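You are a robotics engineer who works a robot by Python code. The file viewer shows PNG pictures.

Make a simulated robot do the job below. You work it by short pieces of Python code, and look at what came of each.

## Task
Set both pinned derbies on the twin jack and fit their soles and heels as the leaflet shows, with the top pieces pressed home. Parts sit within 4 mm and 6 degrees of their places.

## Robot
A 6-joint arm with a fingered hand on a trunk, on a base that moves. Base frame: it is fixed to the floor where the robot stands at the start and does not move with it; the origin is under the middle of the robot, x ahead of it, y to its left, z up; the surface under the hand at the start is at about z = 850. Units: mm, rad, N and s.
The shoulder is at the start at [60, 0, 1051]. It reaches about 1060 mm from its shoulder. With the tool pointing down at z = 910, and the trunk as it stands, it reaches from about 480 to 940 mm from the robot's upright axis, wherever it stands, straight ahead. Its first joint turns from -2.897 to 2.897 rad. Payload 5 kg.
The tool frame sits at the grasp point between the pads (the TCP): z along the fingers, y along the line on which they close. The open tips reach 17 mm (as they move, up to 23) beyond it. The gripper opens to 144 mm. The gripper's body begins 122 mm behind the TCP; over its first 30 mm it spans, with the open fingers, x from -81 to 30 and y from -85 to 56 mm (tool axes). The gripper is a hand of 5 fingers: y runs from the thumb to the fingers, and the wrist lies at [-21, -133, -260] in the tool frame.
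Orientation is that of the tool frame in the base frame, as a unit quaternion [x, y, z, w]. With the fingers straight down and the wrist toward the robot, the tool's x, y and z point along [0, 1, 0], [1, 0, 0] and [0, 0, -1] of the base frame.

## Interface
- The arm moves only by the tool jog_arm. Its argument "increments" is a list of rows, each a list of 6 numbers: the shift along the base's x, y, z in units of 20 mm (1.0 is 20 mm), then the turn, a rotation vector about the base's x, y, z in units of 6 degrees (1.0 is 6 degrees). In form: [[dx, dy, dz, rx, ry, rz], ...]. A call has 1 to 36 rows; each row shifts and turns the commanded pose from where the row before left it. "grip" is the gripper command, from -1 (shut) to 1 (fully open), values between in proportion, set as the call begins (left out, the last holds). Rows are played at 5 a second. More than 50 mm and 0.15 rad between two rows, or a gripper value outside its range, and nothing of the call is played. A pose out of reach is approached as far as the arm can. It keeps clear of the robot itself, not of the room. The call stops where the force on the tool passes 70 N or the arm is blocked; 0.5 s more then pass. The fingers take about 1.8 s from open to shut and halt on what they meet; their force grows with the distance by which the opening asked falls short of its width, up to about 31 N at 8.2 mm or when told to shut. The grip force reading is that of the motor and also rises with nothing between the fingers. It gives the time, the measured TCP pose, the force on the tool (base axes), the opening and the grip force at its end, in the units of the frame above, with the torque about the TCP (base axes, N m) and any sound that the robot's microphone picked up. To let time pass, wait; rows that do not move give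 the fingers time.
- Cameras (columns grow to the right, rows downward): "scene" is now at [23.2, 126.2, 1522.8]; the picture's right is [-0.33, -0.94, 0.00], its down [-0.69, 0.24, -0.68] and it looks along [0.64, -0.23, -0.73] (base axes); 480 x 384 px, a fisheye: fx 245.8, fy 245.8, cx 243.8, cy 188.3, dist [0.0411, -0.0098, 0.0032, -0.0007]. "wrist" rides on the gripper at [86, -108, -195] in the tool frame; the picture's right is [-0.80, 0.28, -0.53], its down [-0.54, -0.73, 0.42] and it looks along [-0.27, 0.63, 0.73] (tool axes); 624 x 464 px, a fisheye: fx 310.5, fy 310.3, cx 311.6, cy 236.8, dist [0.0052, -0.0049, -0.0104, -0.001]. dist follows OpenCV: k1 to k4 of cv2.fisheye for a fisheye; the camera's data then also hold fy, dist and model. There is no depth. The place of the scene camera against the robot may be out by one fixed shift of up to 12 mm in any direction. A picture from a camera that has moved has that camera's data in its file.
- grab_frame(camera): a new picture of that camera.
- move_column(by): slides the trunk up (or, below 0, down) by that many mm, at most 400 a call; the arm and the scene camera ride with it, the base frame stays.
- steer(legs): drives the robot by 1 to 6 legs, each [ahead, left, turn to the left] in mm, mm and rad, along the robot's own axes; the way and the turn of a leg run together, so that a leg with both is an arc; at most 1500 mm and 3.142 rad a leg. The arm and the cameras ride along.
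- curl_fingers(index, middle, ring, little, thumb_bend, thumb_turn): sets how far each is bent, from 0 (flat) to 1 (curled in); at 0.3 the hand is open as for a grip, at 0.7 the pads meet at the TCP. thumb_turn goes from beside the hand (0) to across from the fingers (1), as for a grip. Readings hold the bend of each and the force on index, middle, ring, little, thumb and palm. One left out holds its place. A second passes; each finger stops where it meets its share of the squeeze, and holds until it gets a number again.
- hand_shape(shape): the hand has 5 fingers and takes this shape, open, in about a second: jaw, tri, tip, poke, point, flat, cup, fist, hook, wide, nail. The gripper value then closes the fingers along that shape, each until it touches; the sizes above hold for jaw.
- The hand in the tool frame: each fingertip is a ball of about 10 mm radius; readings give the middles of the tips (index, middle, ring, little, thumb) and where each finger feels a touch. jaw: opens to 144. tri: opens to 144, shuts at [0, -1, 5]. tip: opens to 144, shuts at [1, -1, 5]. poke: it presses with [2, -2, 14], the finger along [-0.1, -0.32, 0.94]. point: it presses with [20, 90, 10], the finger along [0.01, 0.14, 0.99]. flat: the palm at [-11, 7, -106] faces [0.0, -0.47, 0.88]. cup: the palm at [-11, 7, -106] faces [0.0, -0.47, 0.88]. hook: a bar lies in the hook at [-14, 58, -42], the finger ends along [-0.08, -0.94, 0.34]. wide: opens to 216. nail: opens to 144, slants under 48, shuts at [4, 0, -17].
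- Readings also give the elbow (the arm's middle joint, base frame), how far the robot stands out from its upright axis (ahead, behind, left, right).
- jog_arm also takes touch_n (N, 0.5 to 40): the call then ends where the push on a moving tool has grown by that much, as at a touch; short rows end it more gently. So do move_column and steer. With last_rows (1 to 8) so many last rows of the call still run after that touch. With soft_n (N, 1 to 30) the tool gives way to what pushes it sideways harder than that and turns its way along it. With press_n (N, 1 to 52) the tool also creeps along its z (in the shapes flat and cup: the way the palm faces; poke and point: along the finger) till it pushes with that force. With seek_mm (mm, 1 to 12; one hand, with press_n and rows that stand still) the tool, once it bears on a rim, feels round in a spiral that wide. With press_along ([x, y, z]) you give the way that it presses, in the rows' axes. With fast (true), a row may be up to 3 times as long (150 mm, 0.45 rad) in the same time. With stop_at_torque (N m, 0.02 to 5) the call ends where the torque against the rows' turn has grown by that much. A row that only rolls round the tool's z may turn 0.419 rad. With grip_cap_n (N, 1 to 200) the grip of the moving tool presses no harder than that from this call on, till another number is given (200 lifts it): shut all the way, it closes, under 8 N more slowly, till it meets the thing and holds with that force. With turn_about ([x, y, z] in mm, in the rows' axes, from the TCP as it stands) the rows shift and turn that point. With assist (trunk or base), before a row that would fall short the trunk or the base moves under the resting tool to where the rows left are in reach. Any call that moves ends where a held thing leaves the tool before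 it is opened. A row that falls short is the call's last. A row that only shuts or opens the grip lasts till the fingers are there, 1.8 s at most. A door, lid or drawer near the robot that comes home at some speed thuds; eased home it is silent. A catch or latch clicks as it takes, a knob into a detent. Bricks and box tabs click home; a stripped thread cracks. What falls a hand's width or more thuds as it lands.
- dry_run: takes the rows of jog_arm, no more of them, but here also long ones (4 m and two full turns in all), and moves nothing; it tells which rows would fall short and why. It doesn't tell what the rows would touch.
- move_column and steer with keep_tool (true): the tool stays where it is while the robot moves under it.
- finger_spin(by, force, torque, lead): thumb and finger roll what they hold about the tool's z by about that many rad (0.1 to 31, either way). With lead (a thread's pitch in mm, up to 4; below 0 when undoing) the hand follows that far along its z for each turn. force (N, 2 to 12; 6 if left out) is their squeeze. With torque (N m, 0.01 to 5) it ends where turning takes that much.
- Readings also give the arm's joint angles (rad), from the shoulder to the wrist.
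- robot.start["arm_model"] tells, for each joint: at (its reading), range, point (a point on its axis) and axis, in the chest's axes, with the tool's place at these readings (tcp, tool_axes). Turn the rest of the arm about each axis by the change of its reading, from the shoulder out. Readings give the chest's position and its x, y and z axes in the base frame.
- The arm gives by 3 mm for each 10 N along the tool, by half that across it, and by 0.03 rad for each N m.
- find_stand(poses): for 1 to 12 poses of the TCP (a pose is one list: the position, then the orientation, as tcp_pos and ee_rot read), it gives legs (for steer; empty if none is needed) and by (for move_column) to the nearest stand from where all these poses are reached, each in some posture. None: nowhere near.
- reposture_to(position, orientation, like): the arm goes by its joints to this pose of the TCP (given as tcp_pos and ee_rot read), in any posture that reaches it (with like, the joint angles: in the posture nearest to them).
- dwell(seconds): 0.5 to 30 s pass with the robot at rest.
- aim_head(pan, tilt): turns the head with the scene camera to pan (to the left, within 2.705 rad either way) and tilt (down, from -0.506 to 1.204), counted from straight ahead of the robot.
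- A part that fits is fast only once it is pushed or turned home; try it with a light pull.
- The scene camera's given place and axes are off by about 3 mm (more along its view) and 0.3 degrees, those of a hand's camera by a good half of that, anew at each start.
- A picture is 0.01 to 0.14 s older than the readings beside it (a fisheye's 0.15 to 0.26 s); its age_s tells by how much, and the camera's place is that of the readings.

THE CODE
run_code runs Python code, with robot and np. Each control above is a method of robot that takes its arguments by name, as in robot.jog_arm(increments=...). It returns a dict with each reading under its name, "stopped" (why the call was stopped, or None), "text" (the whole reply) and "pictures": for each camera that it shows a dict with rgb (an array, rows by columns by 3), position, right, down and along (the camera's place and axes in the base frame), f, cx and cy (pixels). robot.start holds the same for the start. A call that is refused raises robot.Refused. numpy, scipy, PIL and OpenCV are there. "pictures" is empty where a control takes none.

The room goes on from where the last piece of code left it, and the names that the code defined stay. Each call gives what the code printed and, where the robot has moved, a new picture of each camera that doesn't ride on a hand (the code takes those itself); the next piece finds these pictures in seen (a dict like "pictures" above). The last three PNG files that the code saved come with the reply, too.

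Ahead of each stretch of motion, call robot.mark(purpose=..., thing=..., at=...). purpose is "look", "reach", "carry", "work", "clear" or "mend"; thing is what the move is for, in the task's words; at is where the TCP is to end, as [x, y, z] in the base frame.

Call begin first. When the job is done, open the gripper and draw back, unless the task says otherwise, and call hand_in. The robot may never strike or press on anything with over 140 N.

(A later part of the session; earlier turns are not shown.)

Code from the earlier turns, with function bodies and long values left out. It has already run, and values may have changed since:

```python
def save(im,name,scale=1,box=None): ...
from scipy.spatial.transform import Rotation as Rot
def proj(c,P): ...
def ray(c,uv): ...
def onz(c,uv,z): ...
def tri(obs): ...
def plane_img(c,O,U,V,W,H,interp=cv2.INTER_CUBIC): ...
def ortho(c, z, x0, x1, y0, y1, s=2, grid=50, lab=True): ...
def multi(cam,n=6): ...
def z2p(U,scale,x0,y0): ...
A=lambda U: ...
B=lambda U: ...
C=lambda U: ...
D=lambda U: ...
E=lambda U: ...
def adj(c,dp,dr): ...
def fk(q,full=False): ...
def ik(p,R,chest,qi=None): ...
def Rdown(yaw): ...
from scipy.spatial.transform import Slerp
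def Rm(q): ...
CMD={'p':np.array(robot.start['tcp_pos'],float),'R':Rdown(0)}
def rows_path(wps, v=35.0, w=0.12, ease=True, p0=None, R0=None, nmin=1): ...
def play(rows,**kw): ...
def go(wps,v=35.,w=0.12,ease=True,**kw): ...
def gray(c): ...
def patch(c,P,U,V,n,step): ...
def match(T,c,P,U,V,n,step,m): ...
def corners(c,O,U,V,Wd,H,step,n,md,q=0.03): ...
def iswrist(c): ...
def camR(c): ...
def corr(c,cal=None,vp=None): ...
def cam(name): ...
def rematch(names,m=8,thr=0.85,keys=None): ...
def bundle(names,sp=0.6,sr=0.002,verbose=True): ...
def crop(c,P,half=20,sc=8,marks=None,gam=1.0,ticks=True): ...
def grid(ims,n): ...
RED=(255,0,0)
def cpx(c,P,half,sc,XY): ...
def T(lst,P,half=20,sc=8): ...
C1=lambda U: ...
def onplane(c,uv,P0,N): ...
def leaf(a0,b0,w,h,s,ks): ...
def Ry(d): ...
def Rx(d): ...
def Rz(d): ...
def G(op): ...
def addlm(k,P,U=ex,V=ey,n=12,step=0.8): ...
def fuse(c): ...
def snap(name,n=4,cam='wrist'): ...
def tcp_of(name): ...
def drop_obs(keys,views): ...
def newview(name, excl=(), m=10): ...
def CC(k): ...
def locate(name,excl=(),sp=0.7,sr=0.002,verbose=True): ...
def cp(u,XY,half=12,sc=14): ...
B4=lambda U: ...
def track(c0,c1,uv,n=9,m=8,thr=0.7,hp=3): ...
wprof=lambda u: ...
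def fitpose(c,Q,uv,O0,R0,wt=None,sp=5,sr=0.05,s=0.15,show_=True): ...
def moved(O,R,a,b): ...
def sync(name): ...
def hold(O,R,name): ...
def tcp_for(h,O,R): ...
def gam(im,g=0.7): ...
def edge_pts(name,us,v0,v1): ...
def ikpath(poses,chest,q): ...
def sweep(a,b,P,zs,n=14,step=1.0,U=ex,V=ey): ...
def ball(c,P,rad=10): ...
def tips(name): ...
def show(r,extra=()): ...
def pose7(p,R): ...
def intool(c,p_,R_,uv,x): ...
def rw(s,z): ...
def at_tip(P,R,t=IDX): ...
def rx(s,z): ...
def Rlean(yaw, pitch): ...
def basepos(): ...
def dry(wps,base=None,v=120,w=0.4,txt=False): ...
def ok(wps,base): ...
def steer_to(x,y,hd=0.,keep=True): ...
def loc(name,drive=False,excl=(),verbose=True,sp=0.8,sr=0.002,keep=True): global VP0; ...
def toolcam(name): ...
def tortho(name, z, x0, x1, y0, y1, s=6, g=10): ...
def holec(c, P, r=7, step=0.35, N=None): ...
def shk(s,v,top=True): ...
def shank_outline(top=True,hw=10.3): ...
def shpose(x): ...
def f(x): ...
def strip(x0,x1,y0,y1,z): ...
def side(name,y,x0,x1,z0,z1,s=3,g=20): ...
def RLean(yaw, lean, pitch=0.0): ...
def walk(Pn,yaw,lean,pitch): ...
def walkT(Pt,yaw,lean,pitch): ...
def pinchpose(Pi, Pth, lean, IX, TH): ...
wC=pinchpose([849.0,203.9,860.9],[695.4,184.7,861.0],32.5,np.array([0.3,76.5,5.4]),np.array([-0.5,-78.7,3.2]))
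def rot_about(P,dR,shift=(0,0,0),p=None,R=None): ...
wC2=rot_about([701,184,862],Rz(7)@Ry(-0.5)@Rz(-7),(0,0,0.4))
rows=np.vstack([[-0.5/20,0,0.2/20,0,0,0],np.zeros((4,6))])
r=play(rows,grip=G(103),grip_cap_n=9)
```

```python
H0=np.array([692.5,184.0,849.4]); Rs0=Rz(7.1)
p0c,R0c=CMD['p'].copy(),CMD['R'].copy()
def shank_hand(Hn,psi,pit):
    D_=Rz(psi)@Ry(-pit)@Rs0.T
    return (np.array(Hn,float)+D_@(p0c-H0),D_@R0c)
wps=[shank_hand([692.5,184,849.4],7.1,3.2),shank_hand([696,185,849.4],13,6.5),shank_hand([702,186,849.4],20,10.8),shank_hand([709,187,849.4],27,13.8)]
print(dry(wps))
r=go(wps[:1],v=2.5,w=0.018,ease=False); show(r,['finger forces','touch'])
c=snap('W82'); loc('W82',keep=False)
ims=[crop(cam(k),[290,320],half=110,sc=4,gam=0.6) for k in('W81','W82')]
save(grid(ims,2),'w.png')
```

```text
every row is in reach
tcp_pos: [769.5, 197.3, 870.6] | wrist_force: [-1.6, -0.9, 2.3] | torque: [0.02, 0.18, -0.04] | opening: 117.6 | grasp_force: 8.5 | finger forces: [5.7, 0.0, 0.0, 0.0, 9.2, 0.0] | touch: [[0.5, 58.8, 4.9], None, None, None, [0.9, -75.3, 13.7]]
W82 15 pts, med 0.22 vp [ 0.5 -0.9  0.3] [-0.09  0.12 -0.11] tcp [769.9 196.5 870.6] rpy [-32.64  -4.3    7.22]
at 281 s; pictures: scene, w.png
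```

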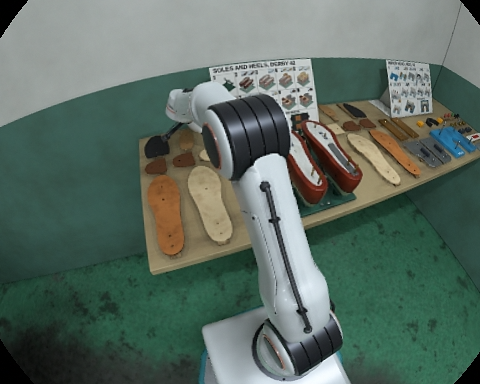

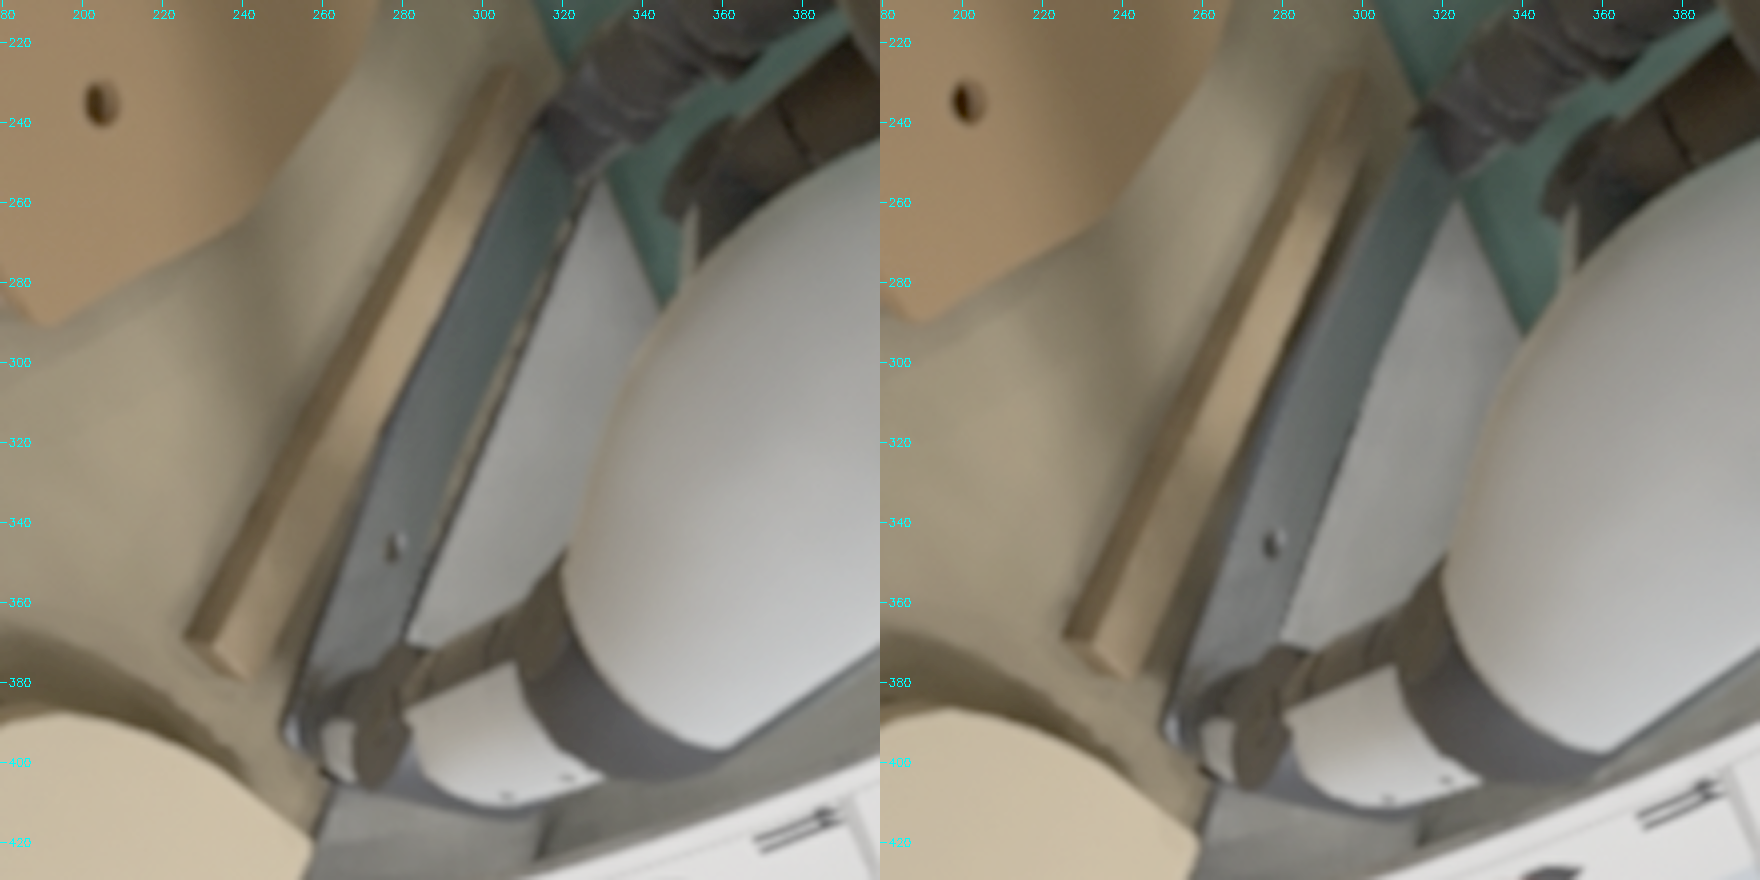

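```python
wps=[shank_hand([696,185,848.9],13,6.5),shank_hand([702,186,848.8],20,10.8),shank_hand([709,187,848.8],27,13.8)]
r=go(wps,v=6,w=0.035); show(r,['finger forces','touch'])
c=snap('W83'); loc('W83',keep=False); print(tips('W83').round(1))
ims=[crop(cam(k),[290,320],half=110,sc=4,gam=0.6) for k in('W82','W83')]
save(grid(ims,2),'w.png'); save(c,'o.png',1.6)
```

```text
tcp_pos: [765.3, 222.9, 882.5] | wrist_force: [-1.0, 6.1, 16.4] | torque: [-0.4, 0.93, -0.33] | opening: 118.5 | grasp_force: 8.8 | finger forces: [8.6, 0.1, 0.1, 0.0, 20.9, 0.1] | touch: [[-0.2, 60.4, 5.0], None, None, None, [-1.4, -72.8, 14.7]]
W83 7 pts, med 0.17 vp [1.7 1.2 0.4] [-0.05 -0.02  0.17] tcp [767.8 222.8 882.3] rpy [-32.9  -14.42  26.91]
[[828.7 249.9 893.7]
 [732.7 244.5 955.9]
 [731.3 227.2 975.4]
 [731.3 216.6 988.7]
 [713.6 189.  863.1]]
at 284 s; pictures: scene, w.png, o.png
```

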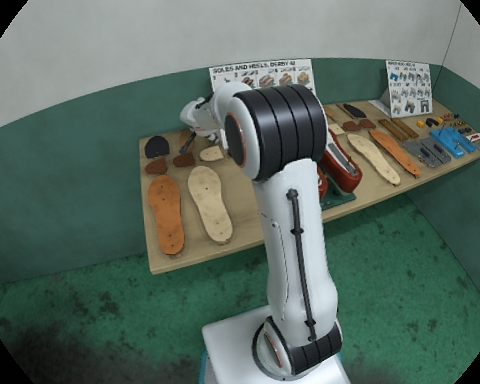

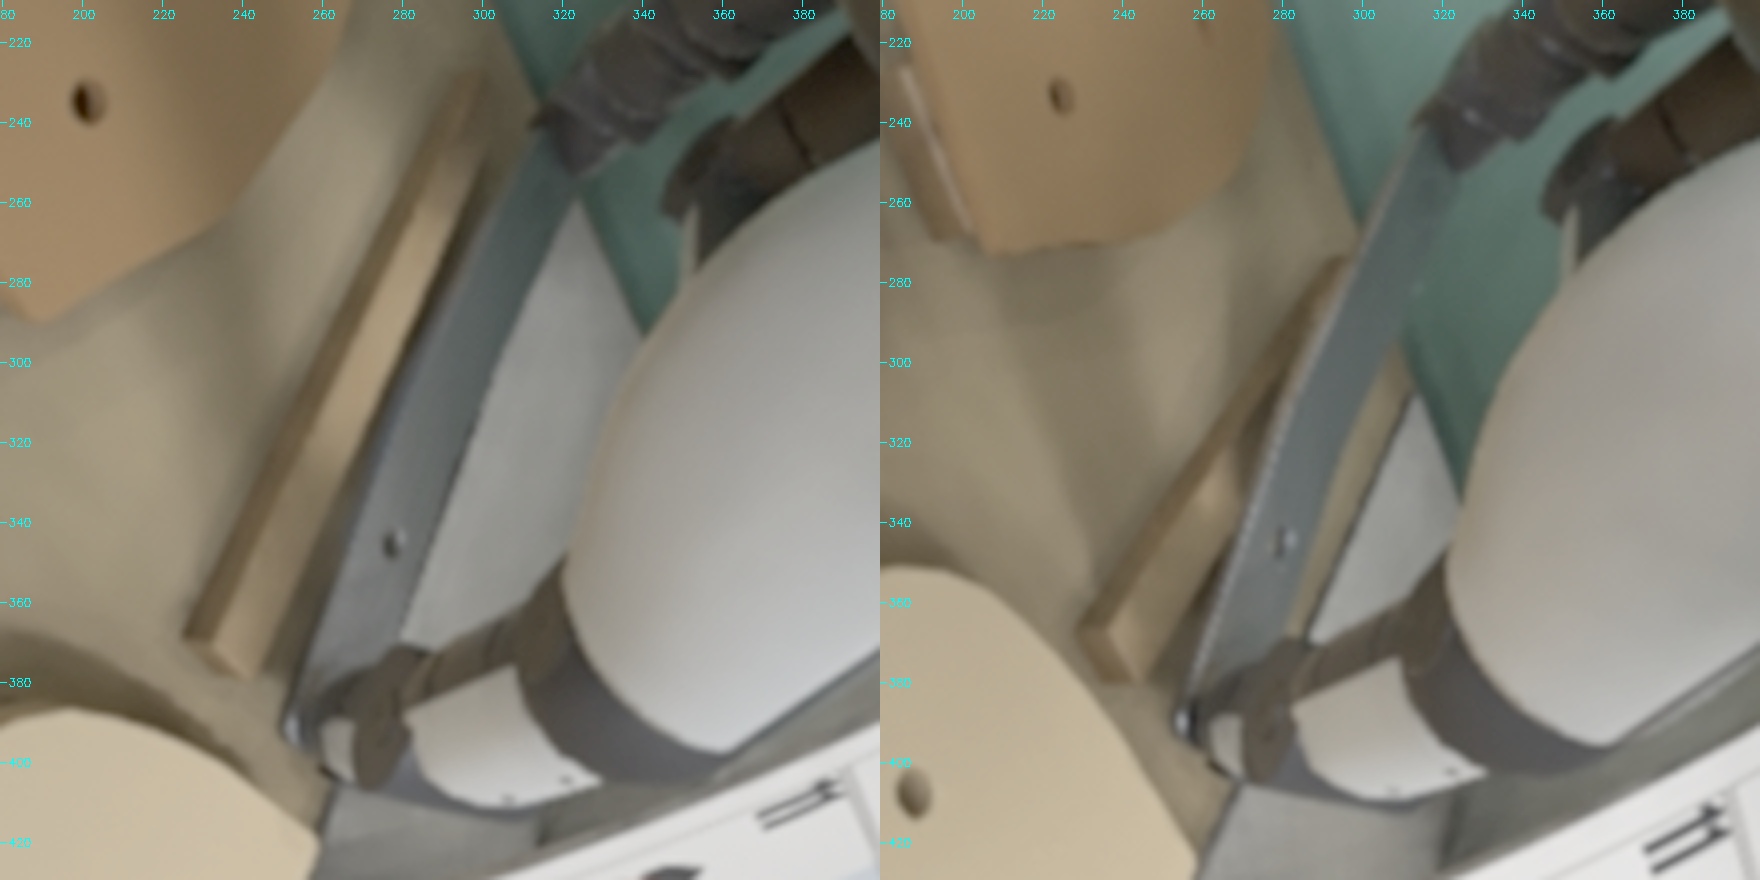

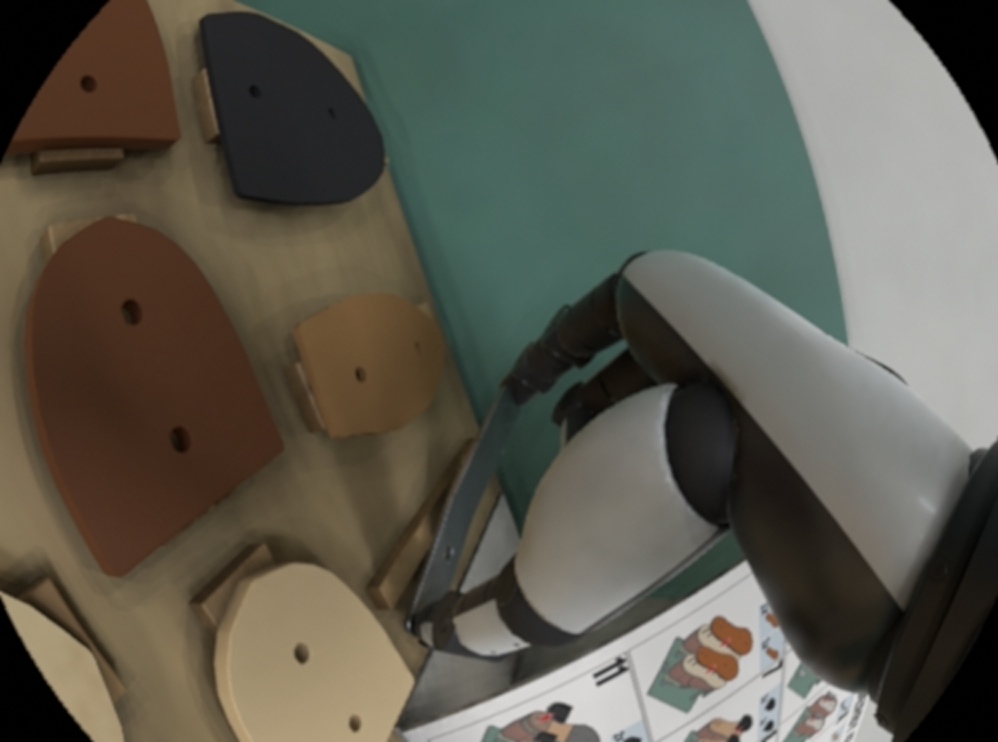

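```python
hS=hold(np.array([692.5,184,849.4]),Rz(7.1)@Ry(-3.2),'W82')
p_,R_=tcp_of('W83'); O=p_+R_@hS[0]; print('heel now',O.round(1),Rot.from_matrix(R_@hS[1]).as_euler('xyz',degrees=True).round(1),'cmd',CMD['p'].round(1))
def sh_tcp(Hn,psi,pit): return tcp_for(hS,np.array(Hn,float),Rz(psi)@Ry(-pit))
wps=[sh_tcp([709,187.5,850.2],27,11.3),sh_tcp([710,188,853.4],27,6),sh_tcp([711,188.5,856.0],26.5,2)]
print([a.round(1) for a,b in wps])
r=go(wps,v=3,w=0.022); show(r,['finger forces','touch'])
c=snap('W84'); loc('W84',keep=False); print(tips('W84').round(1))
p_,R_=tcp_of('W84'); O=p_+R_@hS[0]; print('heel now',O.round(1),Rot.from_matrix(R_@hS[1]).as_euler('xyz',degrees=True).round(1),'cmd',CMD['p'].round(1))
ims=[crop(cam(k),[290,320],half=110,sc=4,gam=0.6) for k in('W83','W84')]
save(grid(ims,2),'w.png')
```

```text
heel now [703.6 187.1 847.7] [ -0.2 -13.3  26.8] cmd [774.2 223.4 884. ]
[array([774.1, 223.9, 882.3]), array([777.5, 225.6, 878.4]), array([780.2, 226.2, 875.6])]
tcp_pos: [778.6, 226.4, 875.0] | wrist_force: [-0.8, -0.9, -0.4] | torque: [0.02, -0.03, 0.02] | opening: 114.5 | grasp_force: 9.2 | finger forces: [8.1, 0.1, 0.0, 0.1, 8.2, 0.0] | touch: [[-0.6, 60.0, 5.5], None, None, None, [0.8, -73.9, 15.0]]
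W84 6 pts, med 0.21 vp [ 2.1  1.1 -0.1] [ 0.08  0.09 -0.02] tcp [780.7 226.9 875.1] rpy [-32.66  -3.66  26.43]
[[842.6 253.9 873.8]
 [758.5 254.9 951.5]
 [760.4 239.2 972.3]
 [762.6 229.7 986.2]
 [723.2 194.4 868.4]]
heel now [711.5 189.5 854.7] [-0.  -2.6 26.3] cmd [780.2 226.2 875.6]
at 287 s; pictures: scene, w.png
```

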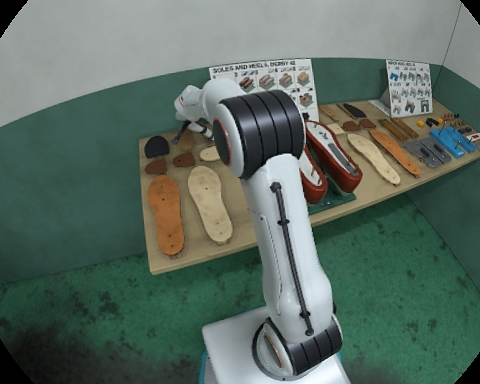

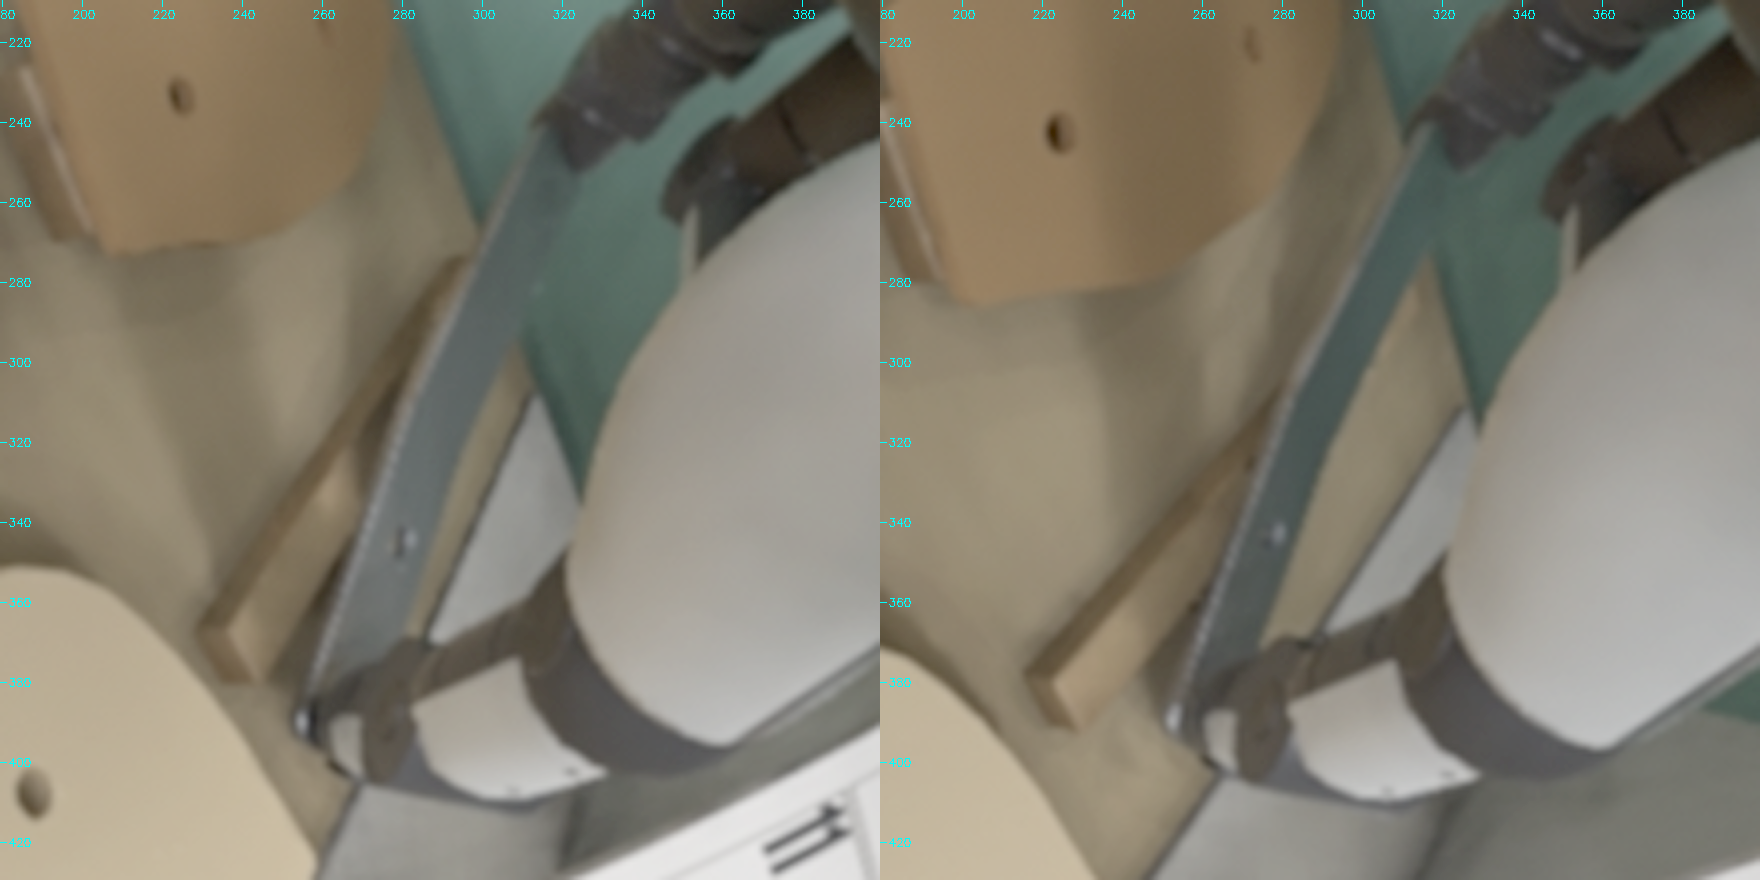

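```python
sync('W84')
wps=[sh_tcp([710,192,859.5],23.5,-1.0),sh_tcp([706.8,201.8,865.0],15,-6.2),sh_tcp([706.8,201.8,863.2],15,-6.7)]
r=go(wps,v=3,w=0.025,touch_n=4); show(r,['finger forces','touch'])
c=snap('W85'); loc('W85',keep=False); print(tips('W85').round(1))
p_,R_=tcp_of('W85'); O=p_+R_@hS[0]; print('heel now',O.round(1),Rot.from_matrix(R_@hS[1]).as_euler('xyz',degrees=True).round(1),'cmd',CMD['p'].round(1))
ims=[crop(cam(k),[290,320],half=110,sc=4,gam=0.6) for k in('W84','W85')]
save(grid(ims,2),'w.png')
save(gam(grid([ortho(cam('W85'),z,660,880,170,270,s=5,grid=10) for z in (856.5,860,866)],3),0.6),'o.png')
```

```text
tcp_pos: [782.8, 226.5, 873.4] | wrist_force: [0.9, -0.7, 2.5] | torque: [0.03, -0.17, -0.01] | opening: 114.5 | grasp_force: 8.9 | finger forces: [9.9, 0.0, 0.1, 0.0, 7.5, 0.1] | touch: [[1.3, 62.6, 7.8], None, None, None, [1.2, -74.8, 16.5]]
W85 6 pts, med 0.26 vp [ 1.1 -0.2 -0.3] [0.19 0.08 0.04] tcp [783.6 225.3 872.3] rpy [-32.37   5.31  15.24]
[[848.6 239.6 860.5]
 [779.  259.9 949.2]
 [781.  244.9 970.4]
 [783.5 235.6 984.5]
 [721.3 203.4 876.1]]
heel now [706.3 201.5 864.4] [ 0.3  6.4 15.1] cmd [784.1 225.5 870.7]
at 290 s; pictures: scene, w.png, o.png
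```

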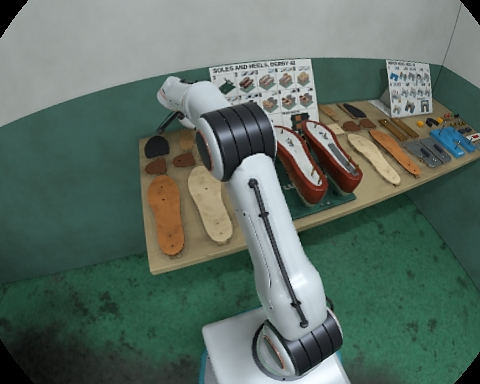

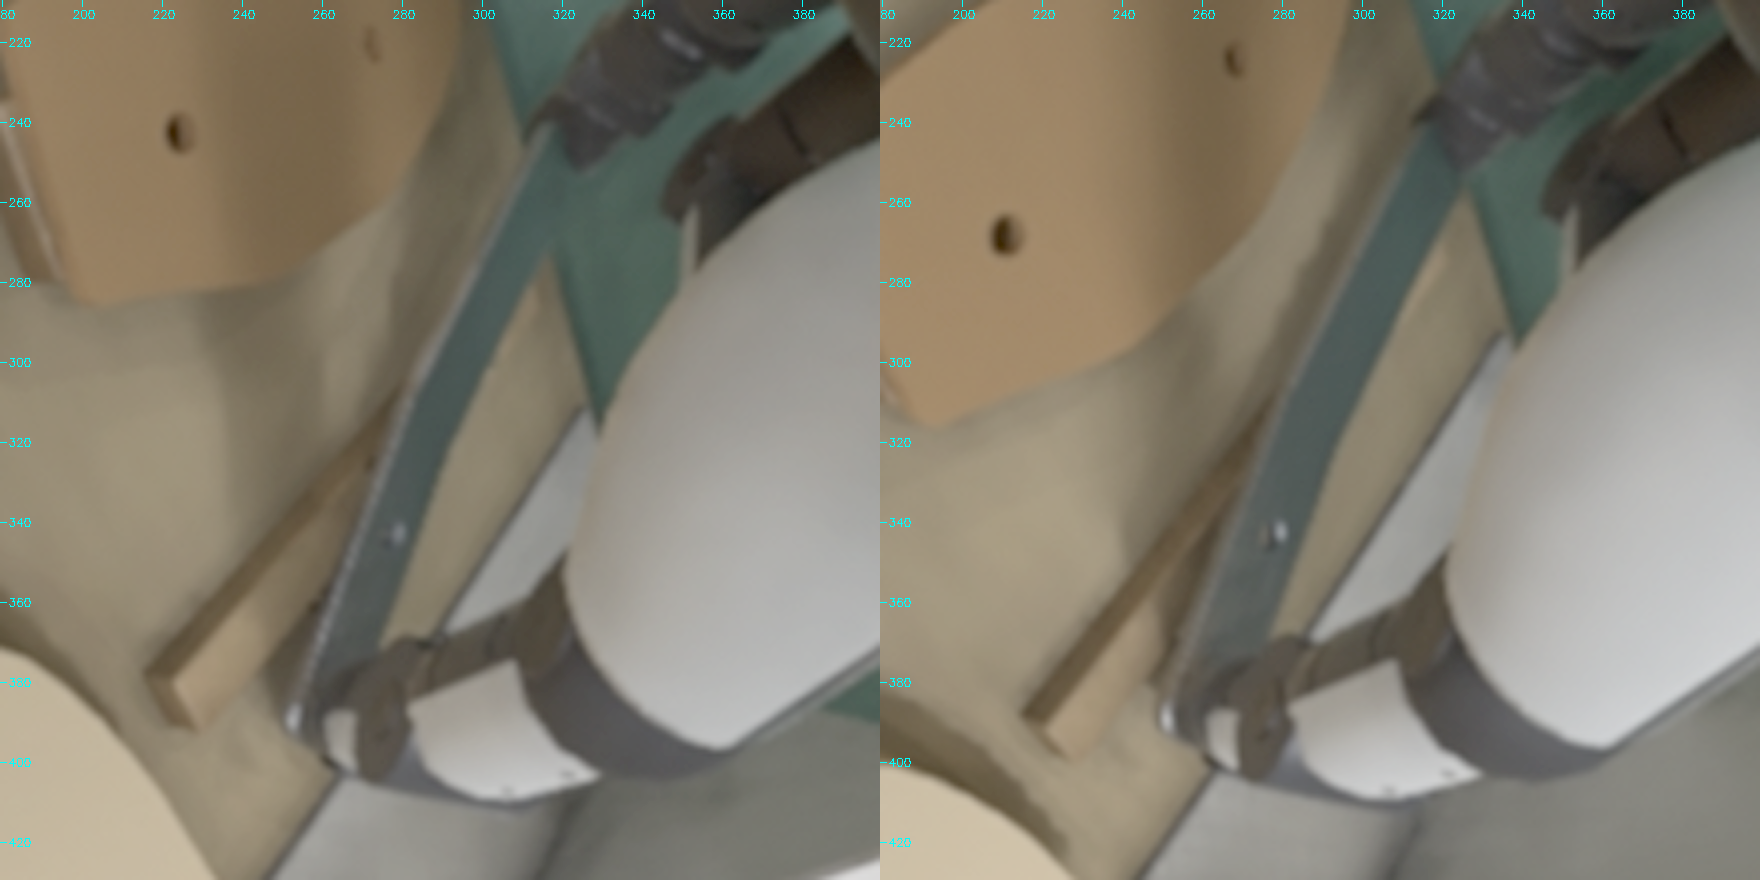

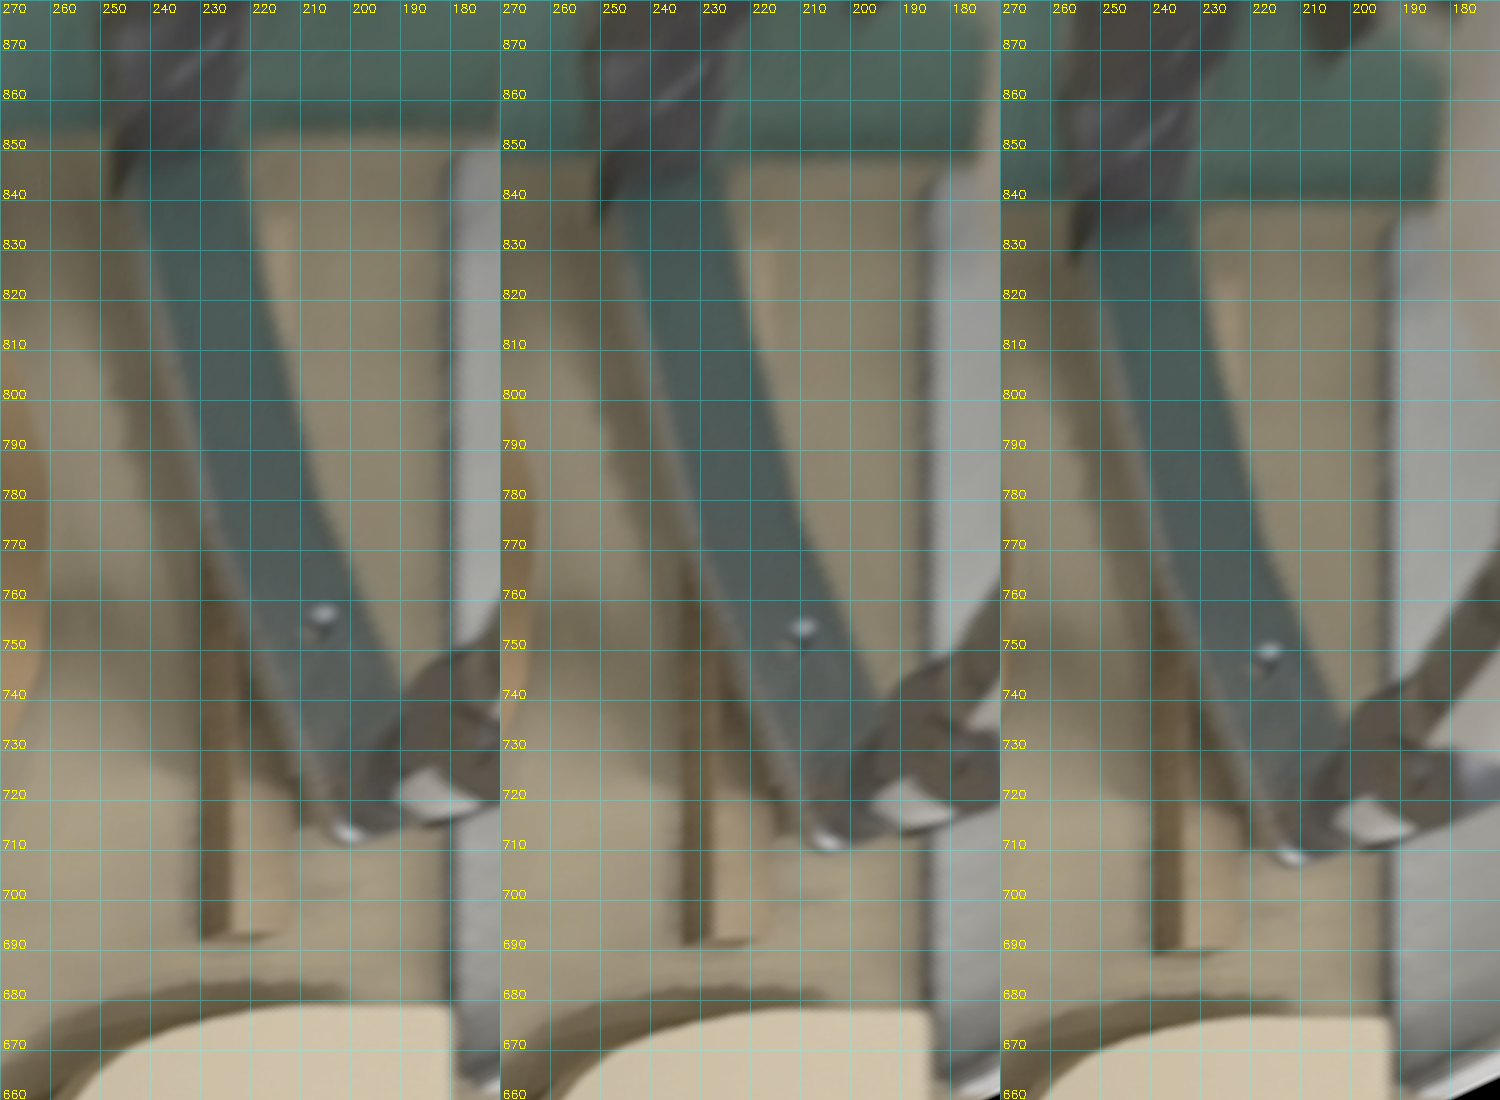

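```python
sync('W85')
r=play(np.zeros((2,6)),grip=G(117.5),grip_cap_n=10); show(r,['finger forces'])
wA=rot_about(tips('W85')[0],Rz(15)@Ry(0.8)@Rz(-15),(0.8,0.2,4))
IXo=np.array([0.4,79.3,4.3]); THo=np.array([-0.1,-80.8,3.3])
wB=pinchpose([850.3,239.5,876],[695.5,198.2,885],27,IXo,THo)
print(wA[0],wB[0])
r=go([wA,(wB[0]*0.7+0.3*wA[0],Slerp([0,1],Rot.from_matrix([wA[1],wB[1]]))(0.7).as_matrix())],v=4,w=0.03,ease=False); show(r,['finger forces'])
wB=pinchpose([850.8,239.5,875],[696,198.2,883],23.5,IXo,THo)
r=go([wB],v=3,w=0.03,grip=G(140),ease=False); show(r,['finger forces','fingertips'])
c=snap('W86'); loc('W86',keep=False); print(tips('W86').round(1))
save(crop(cam('W86'),[775,220,860],half=125,sc=5,gam=0.6,marks=[(tips('W86')[[0,4]],RED)]),'w.png')
save(gam(grid([ortho(cam('W86'),z,660,880,170,270,s=5,grid=10) for z in (856.5,860,867)],3),0.6),'o.png')
```

```text
tcp_pos: [782.9, 226.8, 873.2] | wrist_force: [-0.8, 0.3, 4.3] | torque: [0.06, -0.25, 0.05] | opening: 116.5 | grasp_force: 0.1 | finger forces: [4.2, 0.0, 0.1, 0.1, 0.1, 0.0]
[784.53450284 225.53359978 877.2288586 ] [773.37732444 220.62457997 883.91292064]
tcp_pos: [774.8, 222.6, 879.8] | wrist_force: [-0.3, -0.1, 0.4] | torque: [0.03, 0.0, 0.0] | opening: 116.9 | grasp_force: 0.1 | finger forces: [0.1, 0.0, 0.1, 0.1, 0.0, 0.1]
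tcp_pos: [772.9, 219.5, 881.6] | wrist_force: [-0.1, -0.2, -1.0] | torque: [0.02, 0.01, 0.0] | opening: 135.1 | grasp_force: 0.0 | finger forces: [0.1, 0.0, 0.1, 0.0, 0.1, 0.0] | fingertips: [[-0.4, 78.4, 5.4], [-11.8, -5.4, -67.5], [-35.5, -10.1, -79.0], [-52.1, -12.4, -88.3], [0.4, -81.9, 2.6]]
W86 11 pts, med 0.3 vp [0.4 1.3 0.2] [-0.49 -0.04  0.05] tcp [773.6 220.8 881.2] rpy [-24.18   2.92  15.29]
[[849.6 238.9 872.5]
 [767.3 236.5 947.8]
 [768.2 219.3 968.3]
 [769.7 207.9 983.6]
 [694.8 198.5 882.9]]
at 293 s; pictures: scene, w.png, o.png
```

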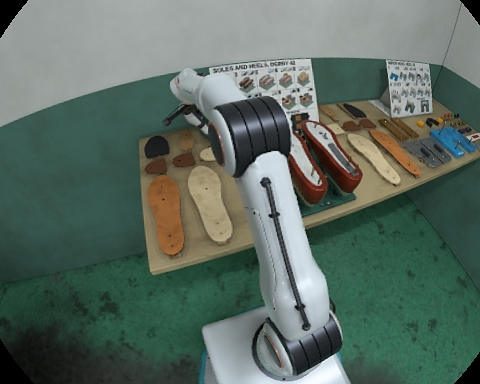

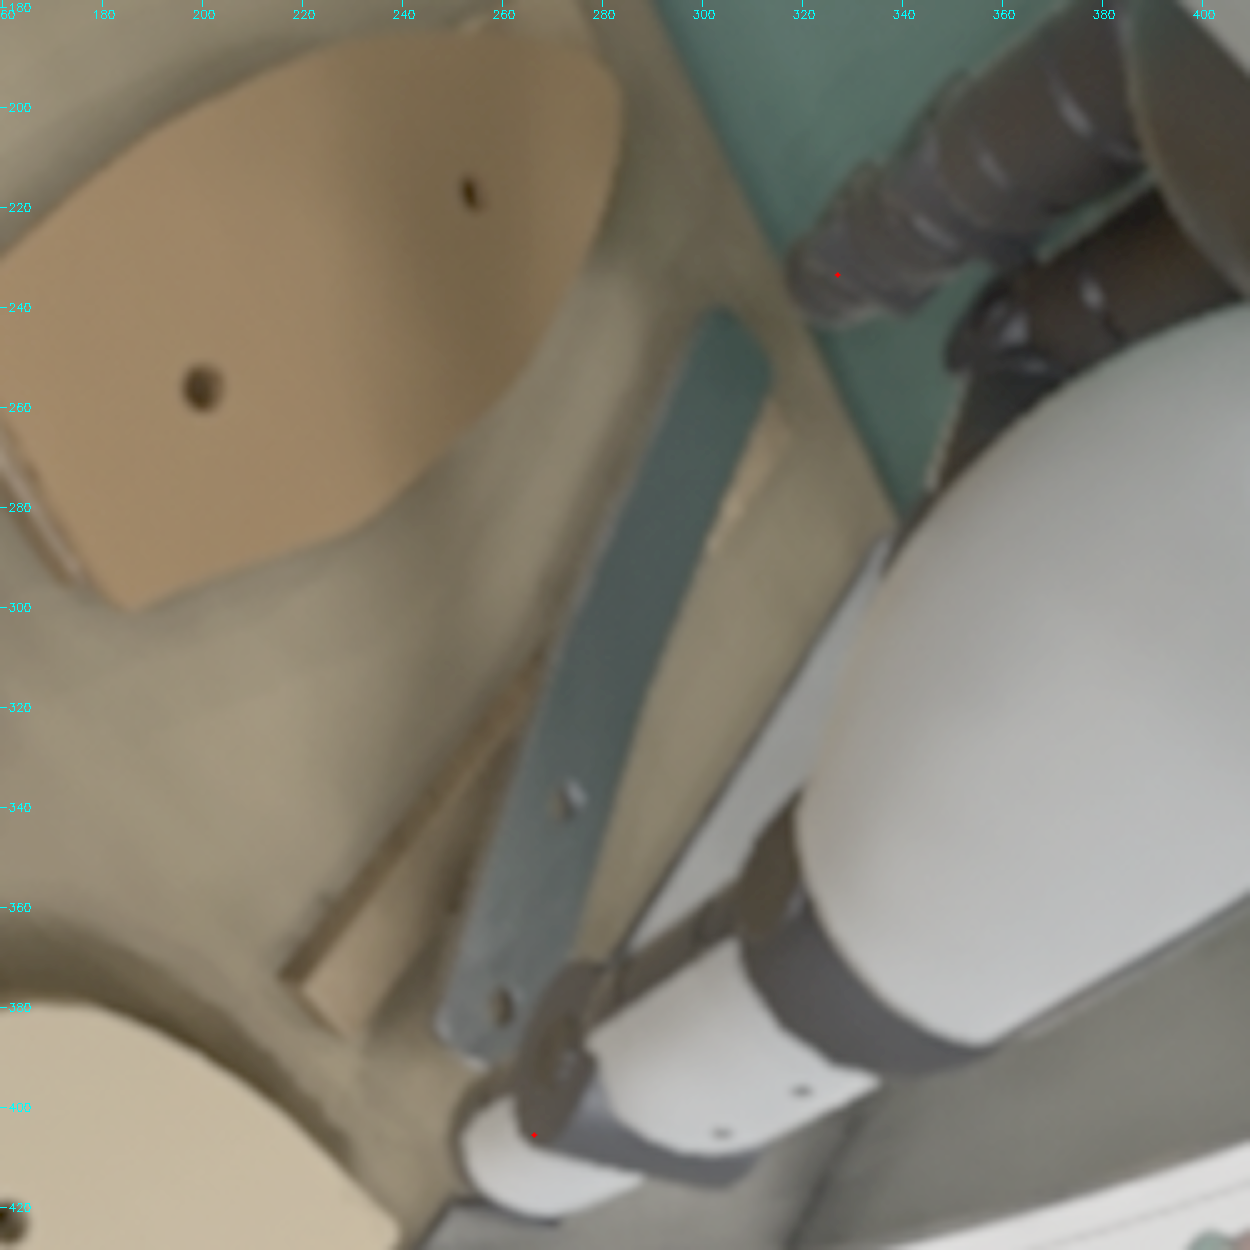

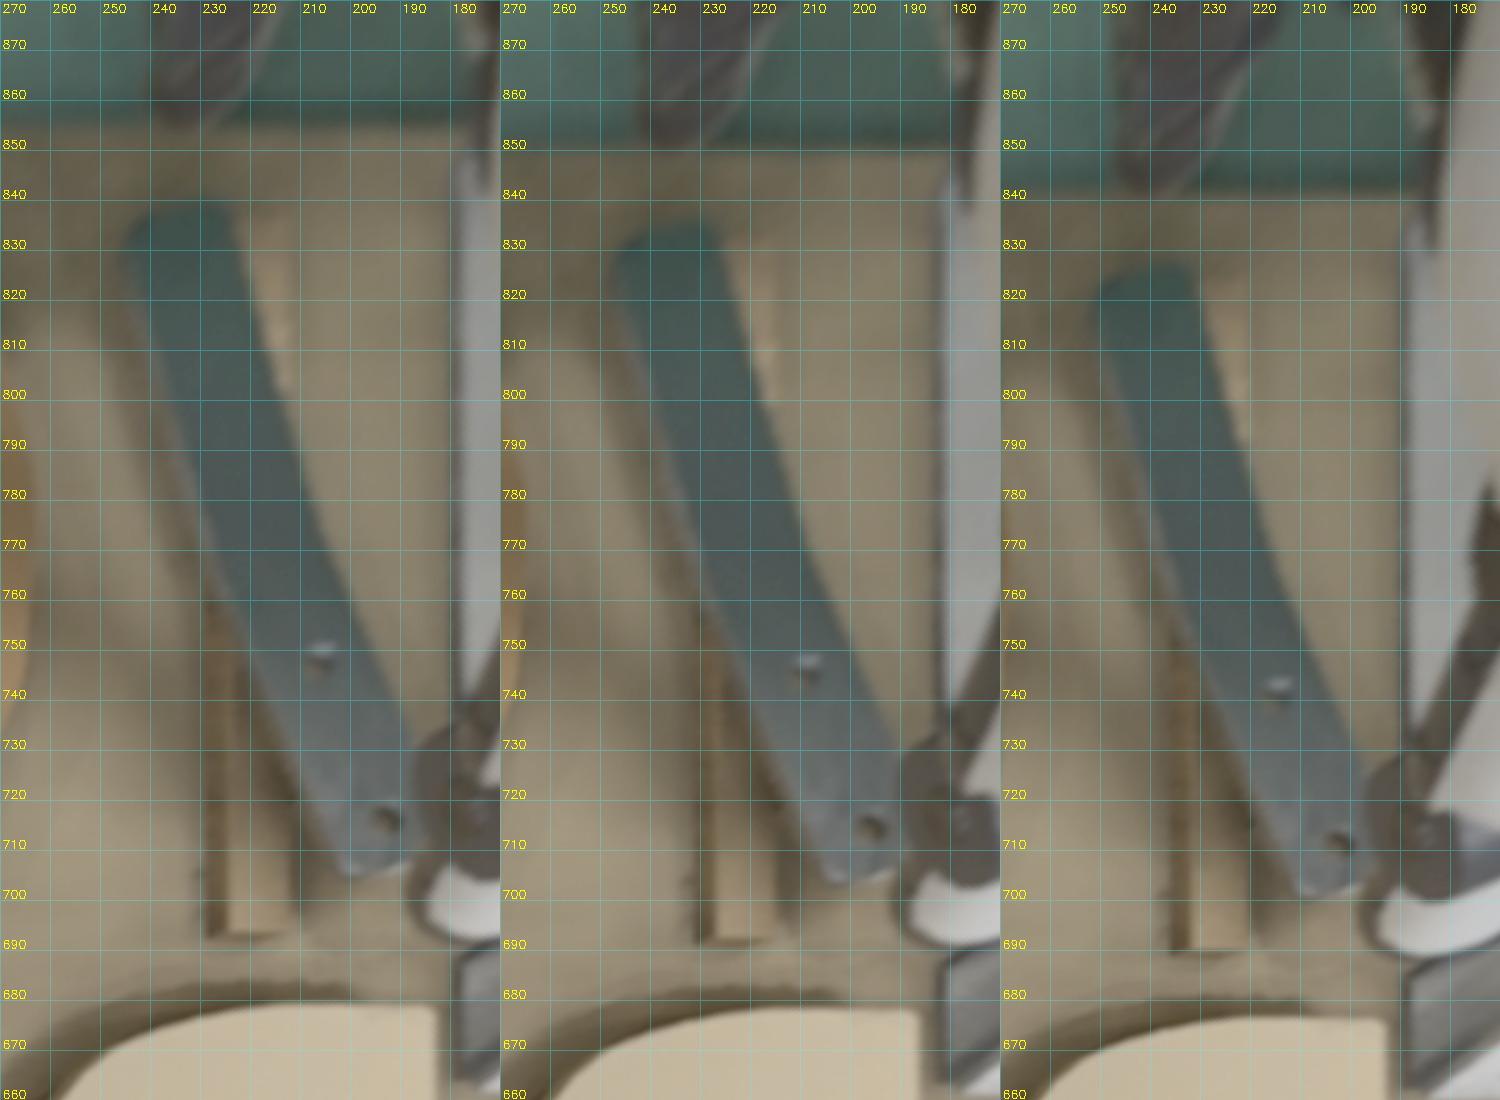

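```python
sync('W86')
IXo=np.array([0.0,79.0,4.7]); THo=np.array([0.1,-81.3,3.0])
wM=pinchpose([844.3,239.0,868],[689.8,196.2,876],23,IXo,THo)
wG=pinchpose([844.3,239.0,858.4],[689.8,196.2,864.4],23,IXo,THo)
robot.mark(purpose='reach',thing='left shank',at=wG[0].tolist())
r=go([wM,wG],v=3,w=0.03,touch_n=3,ease=False); show(r,['finger forces','fingertips','touch'])
c=snap('W87'); loc('W87',keep=False); print(tips('W87').round(1))
save(crop(cam('W87'),[775,220,860],half=125,sc=5,gam=0.6,marks=[(tips('W87')[[0,4]],RED)]),'w.png')
save(gam(grid([ortho(cam('W87'),z,660,880,170,270,s=5,grid=10) for z in (856.5,860,867)],3),0.6),'o.png')
```

```text
stopped: stopped in row 7: the force on the tool changed by as much as was asked; the commanded pose now lies on the row's line, as far along as the tool got | tcp_pos: [767.1, 219.0, 865.8] | wrist_force: [0.2, 0.3, 2.0] | torque: [0.0, 0.02, 0.05] | opening: 134.6 | grasp_force: 0.1 | finger forces: [0.5, 0.0, 0.1, 0.1, 0.8, 0.0] | fingertips: [[0.3, 79.1, 5.1], [-11.8, -5.4, -67.5], [-35.5, -10.1, -79.0], [-52.1, -12.4, -88.3], [0.4, -81.9, 2.6]] | touch: [[3.5, 79.0, 13.1], None, None, None, [4.4, -93.7, 11.5]]
W87 8 pts, med 0.26 vp [ 0.8  0.6 -0.2] [ 0.13 -0.05 -0.01] tcp [768.3 219.2 865.4] rpy [-22.41   1.58  15.4 ]
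[[844.8 238.6 858.4]
 [760.9 232.5 932.4]
 [761.5 214.5 952.2]
 [762.9 202.7 967.2]
 [689.4 196.8 865.1]]
at 296 s; pictures: scene, w.png, o.png
```

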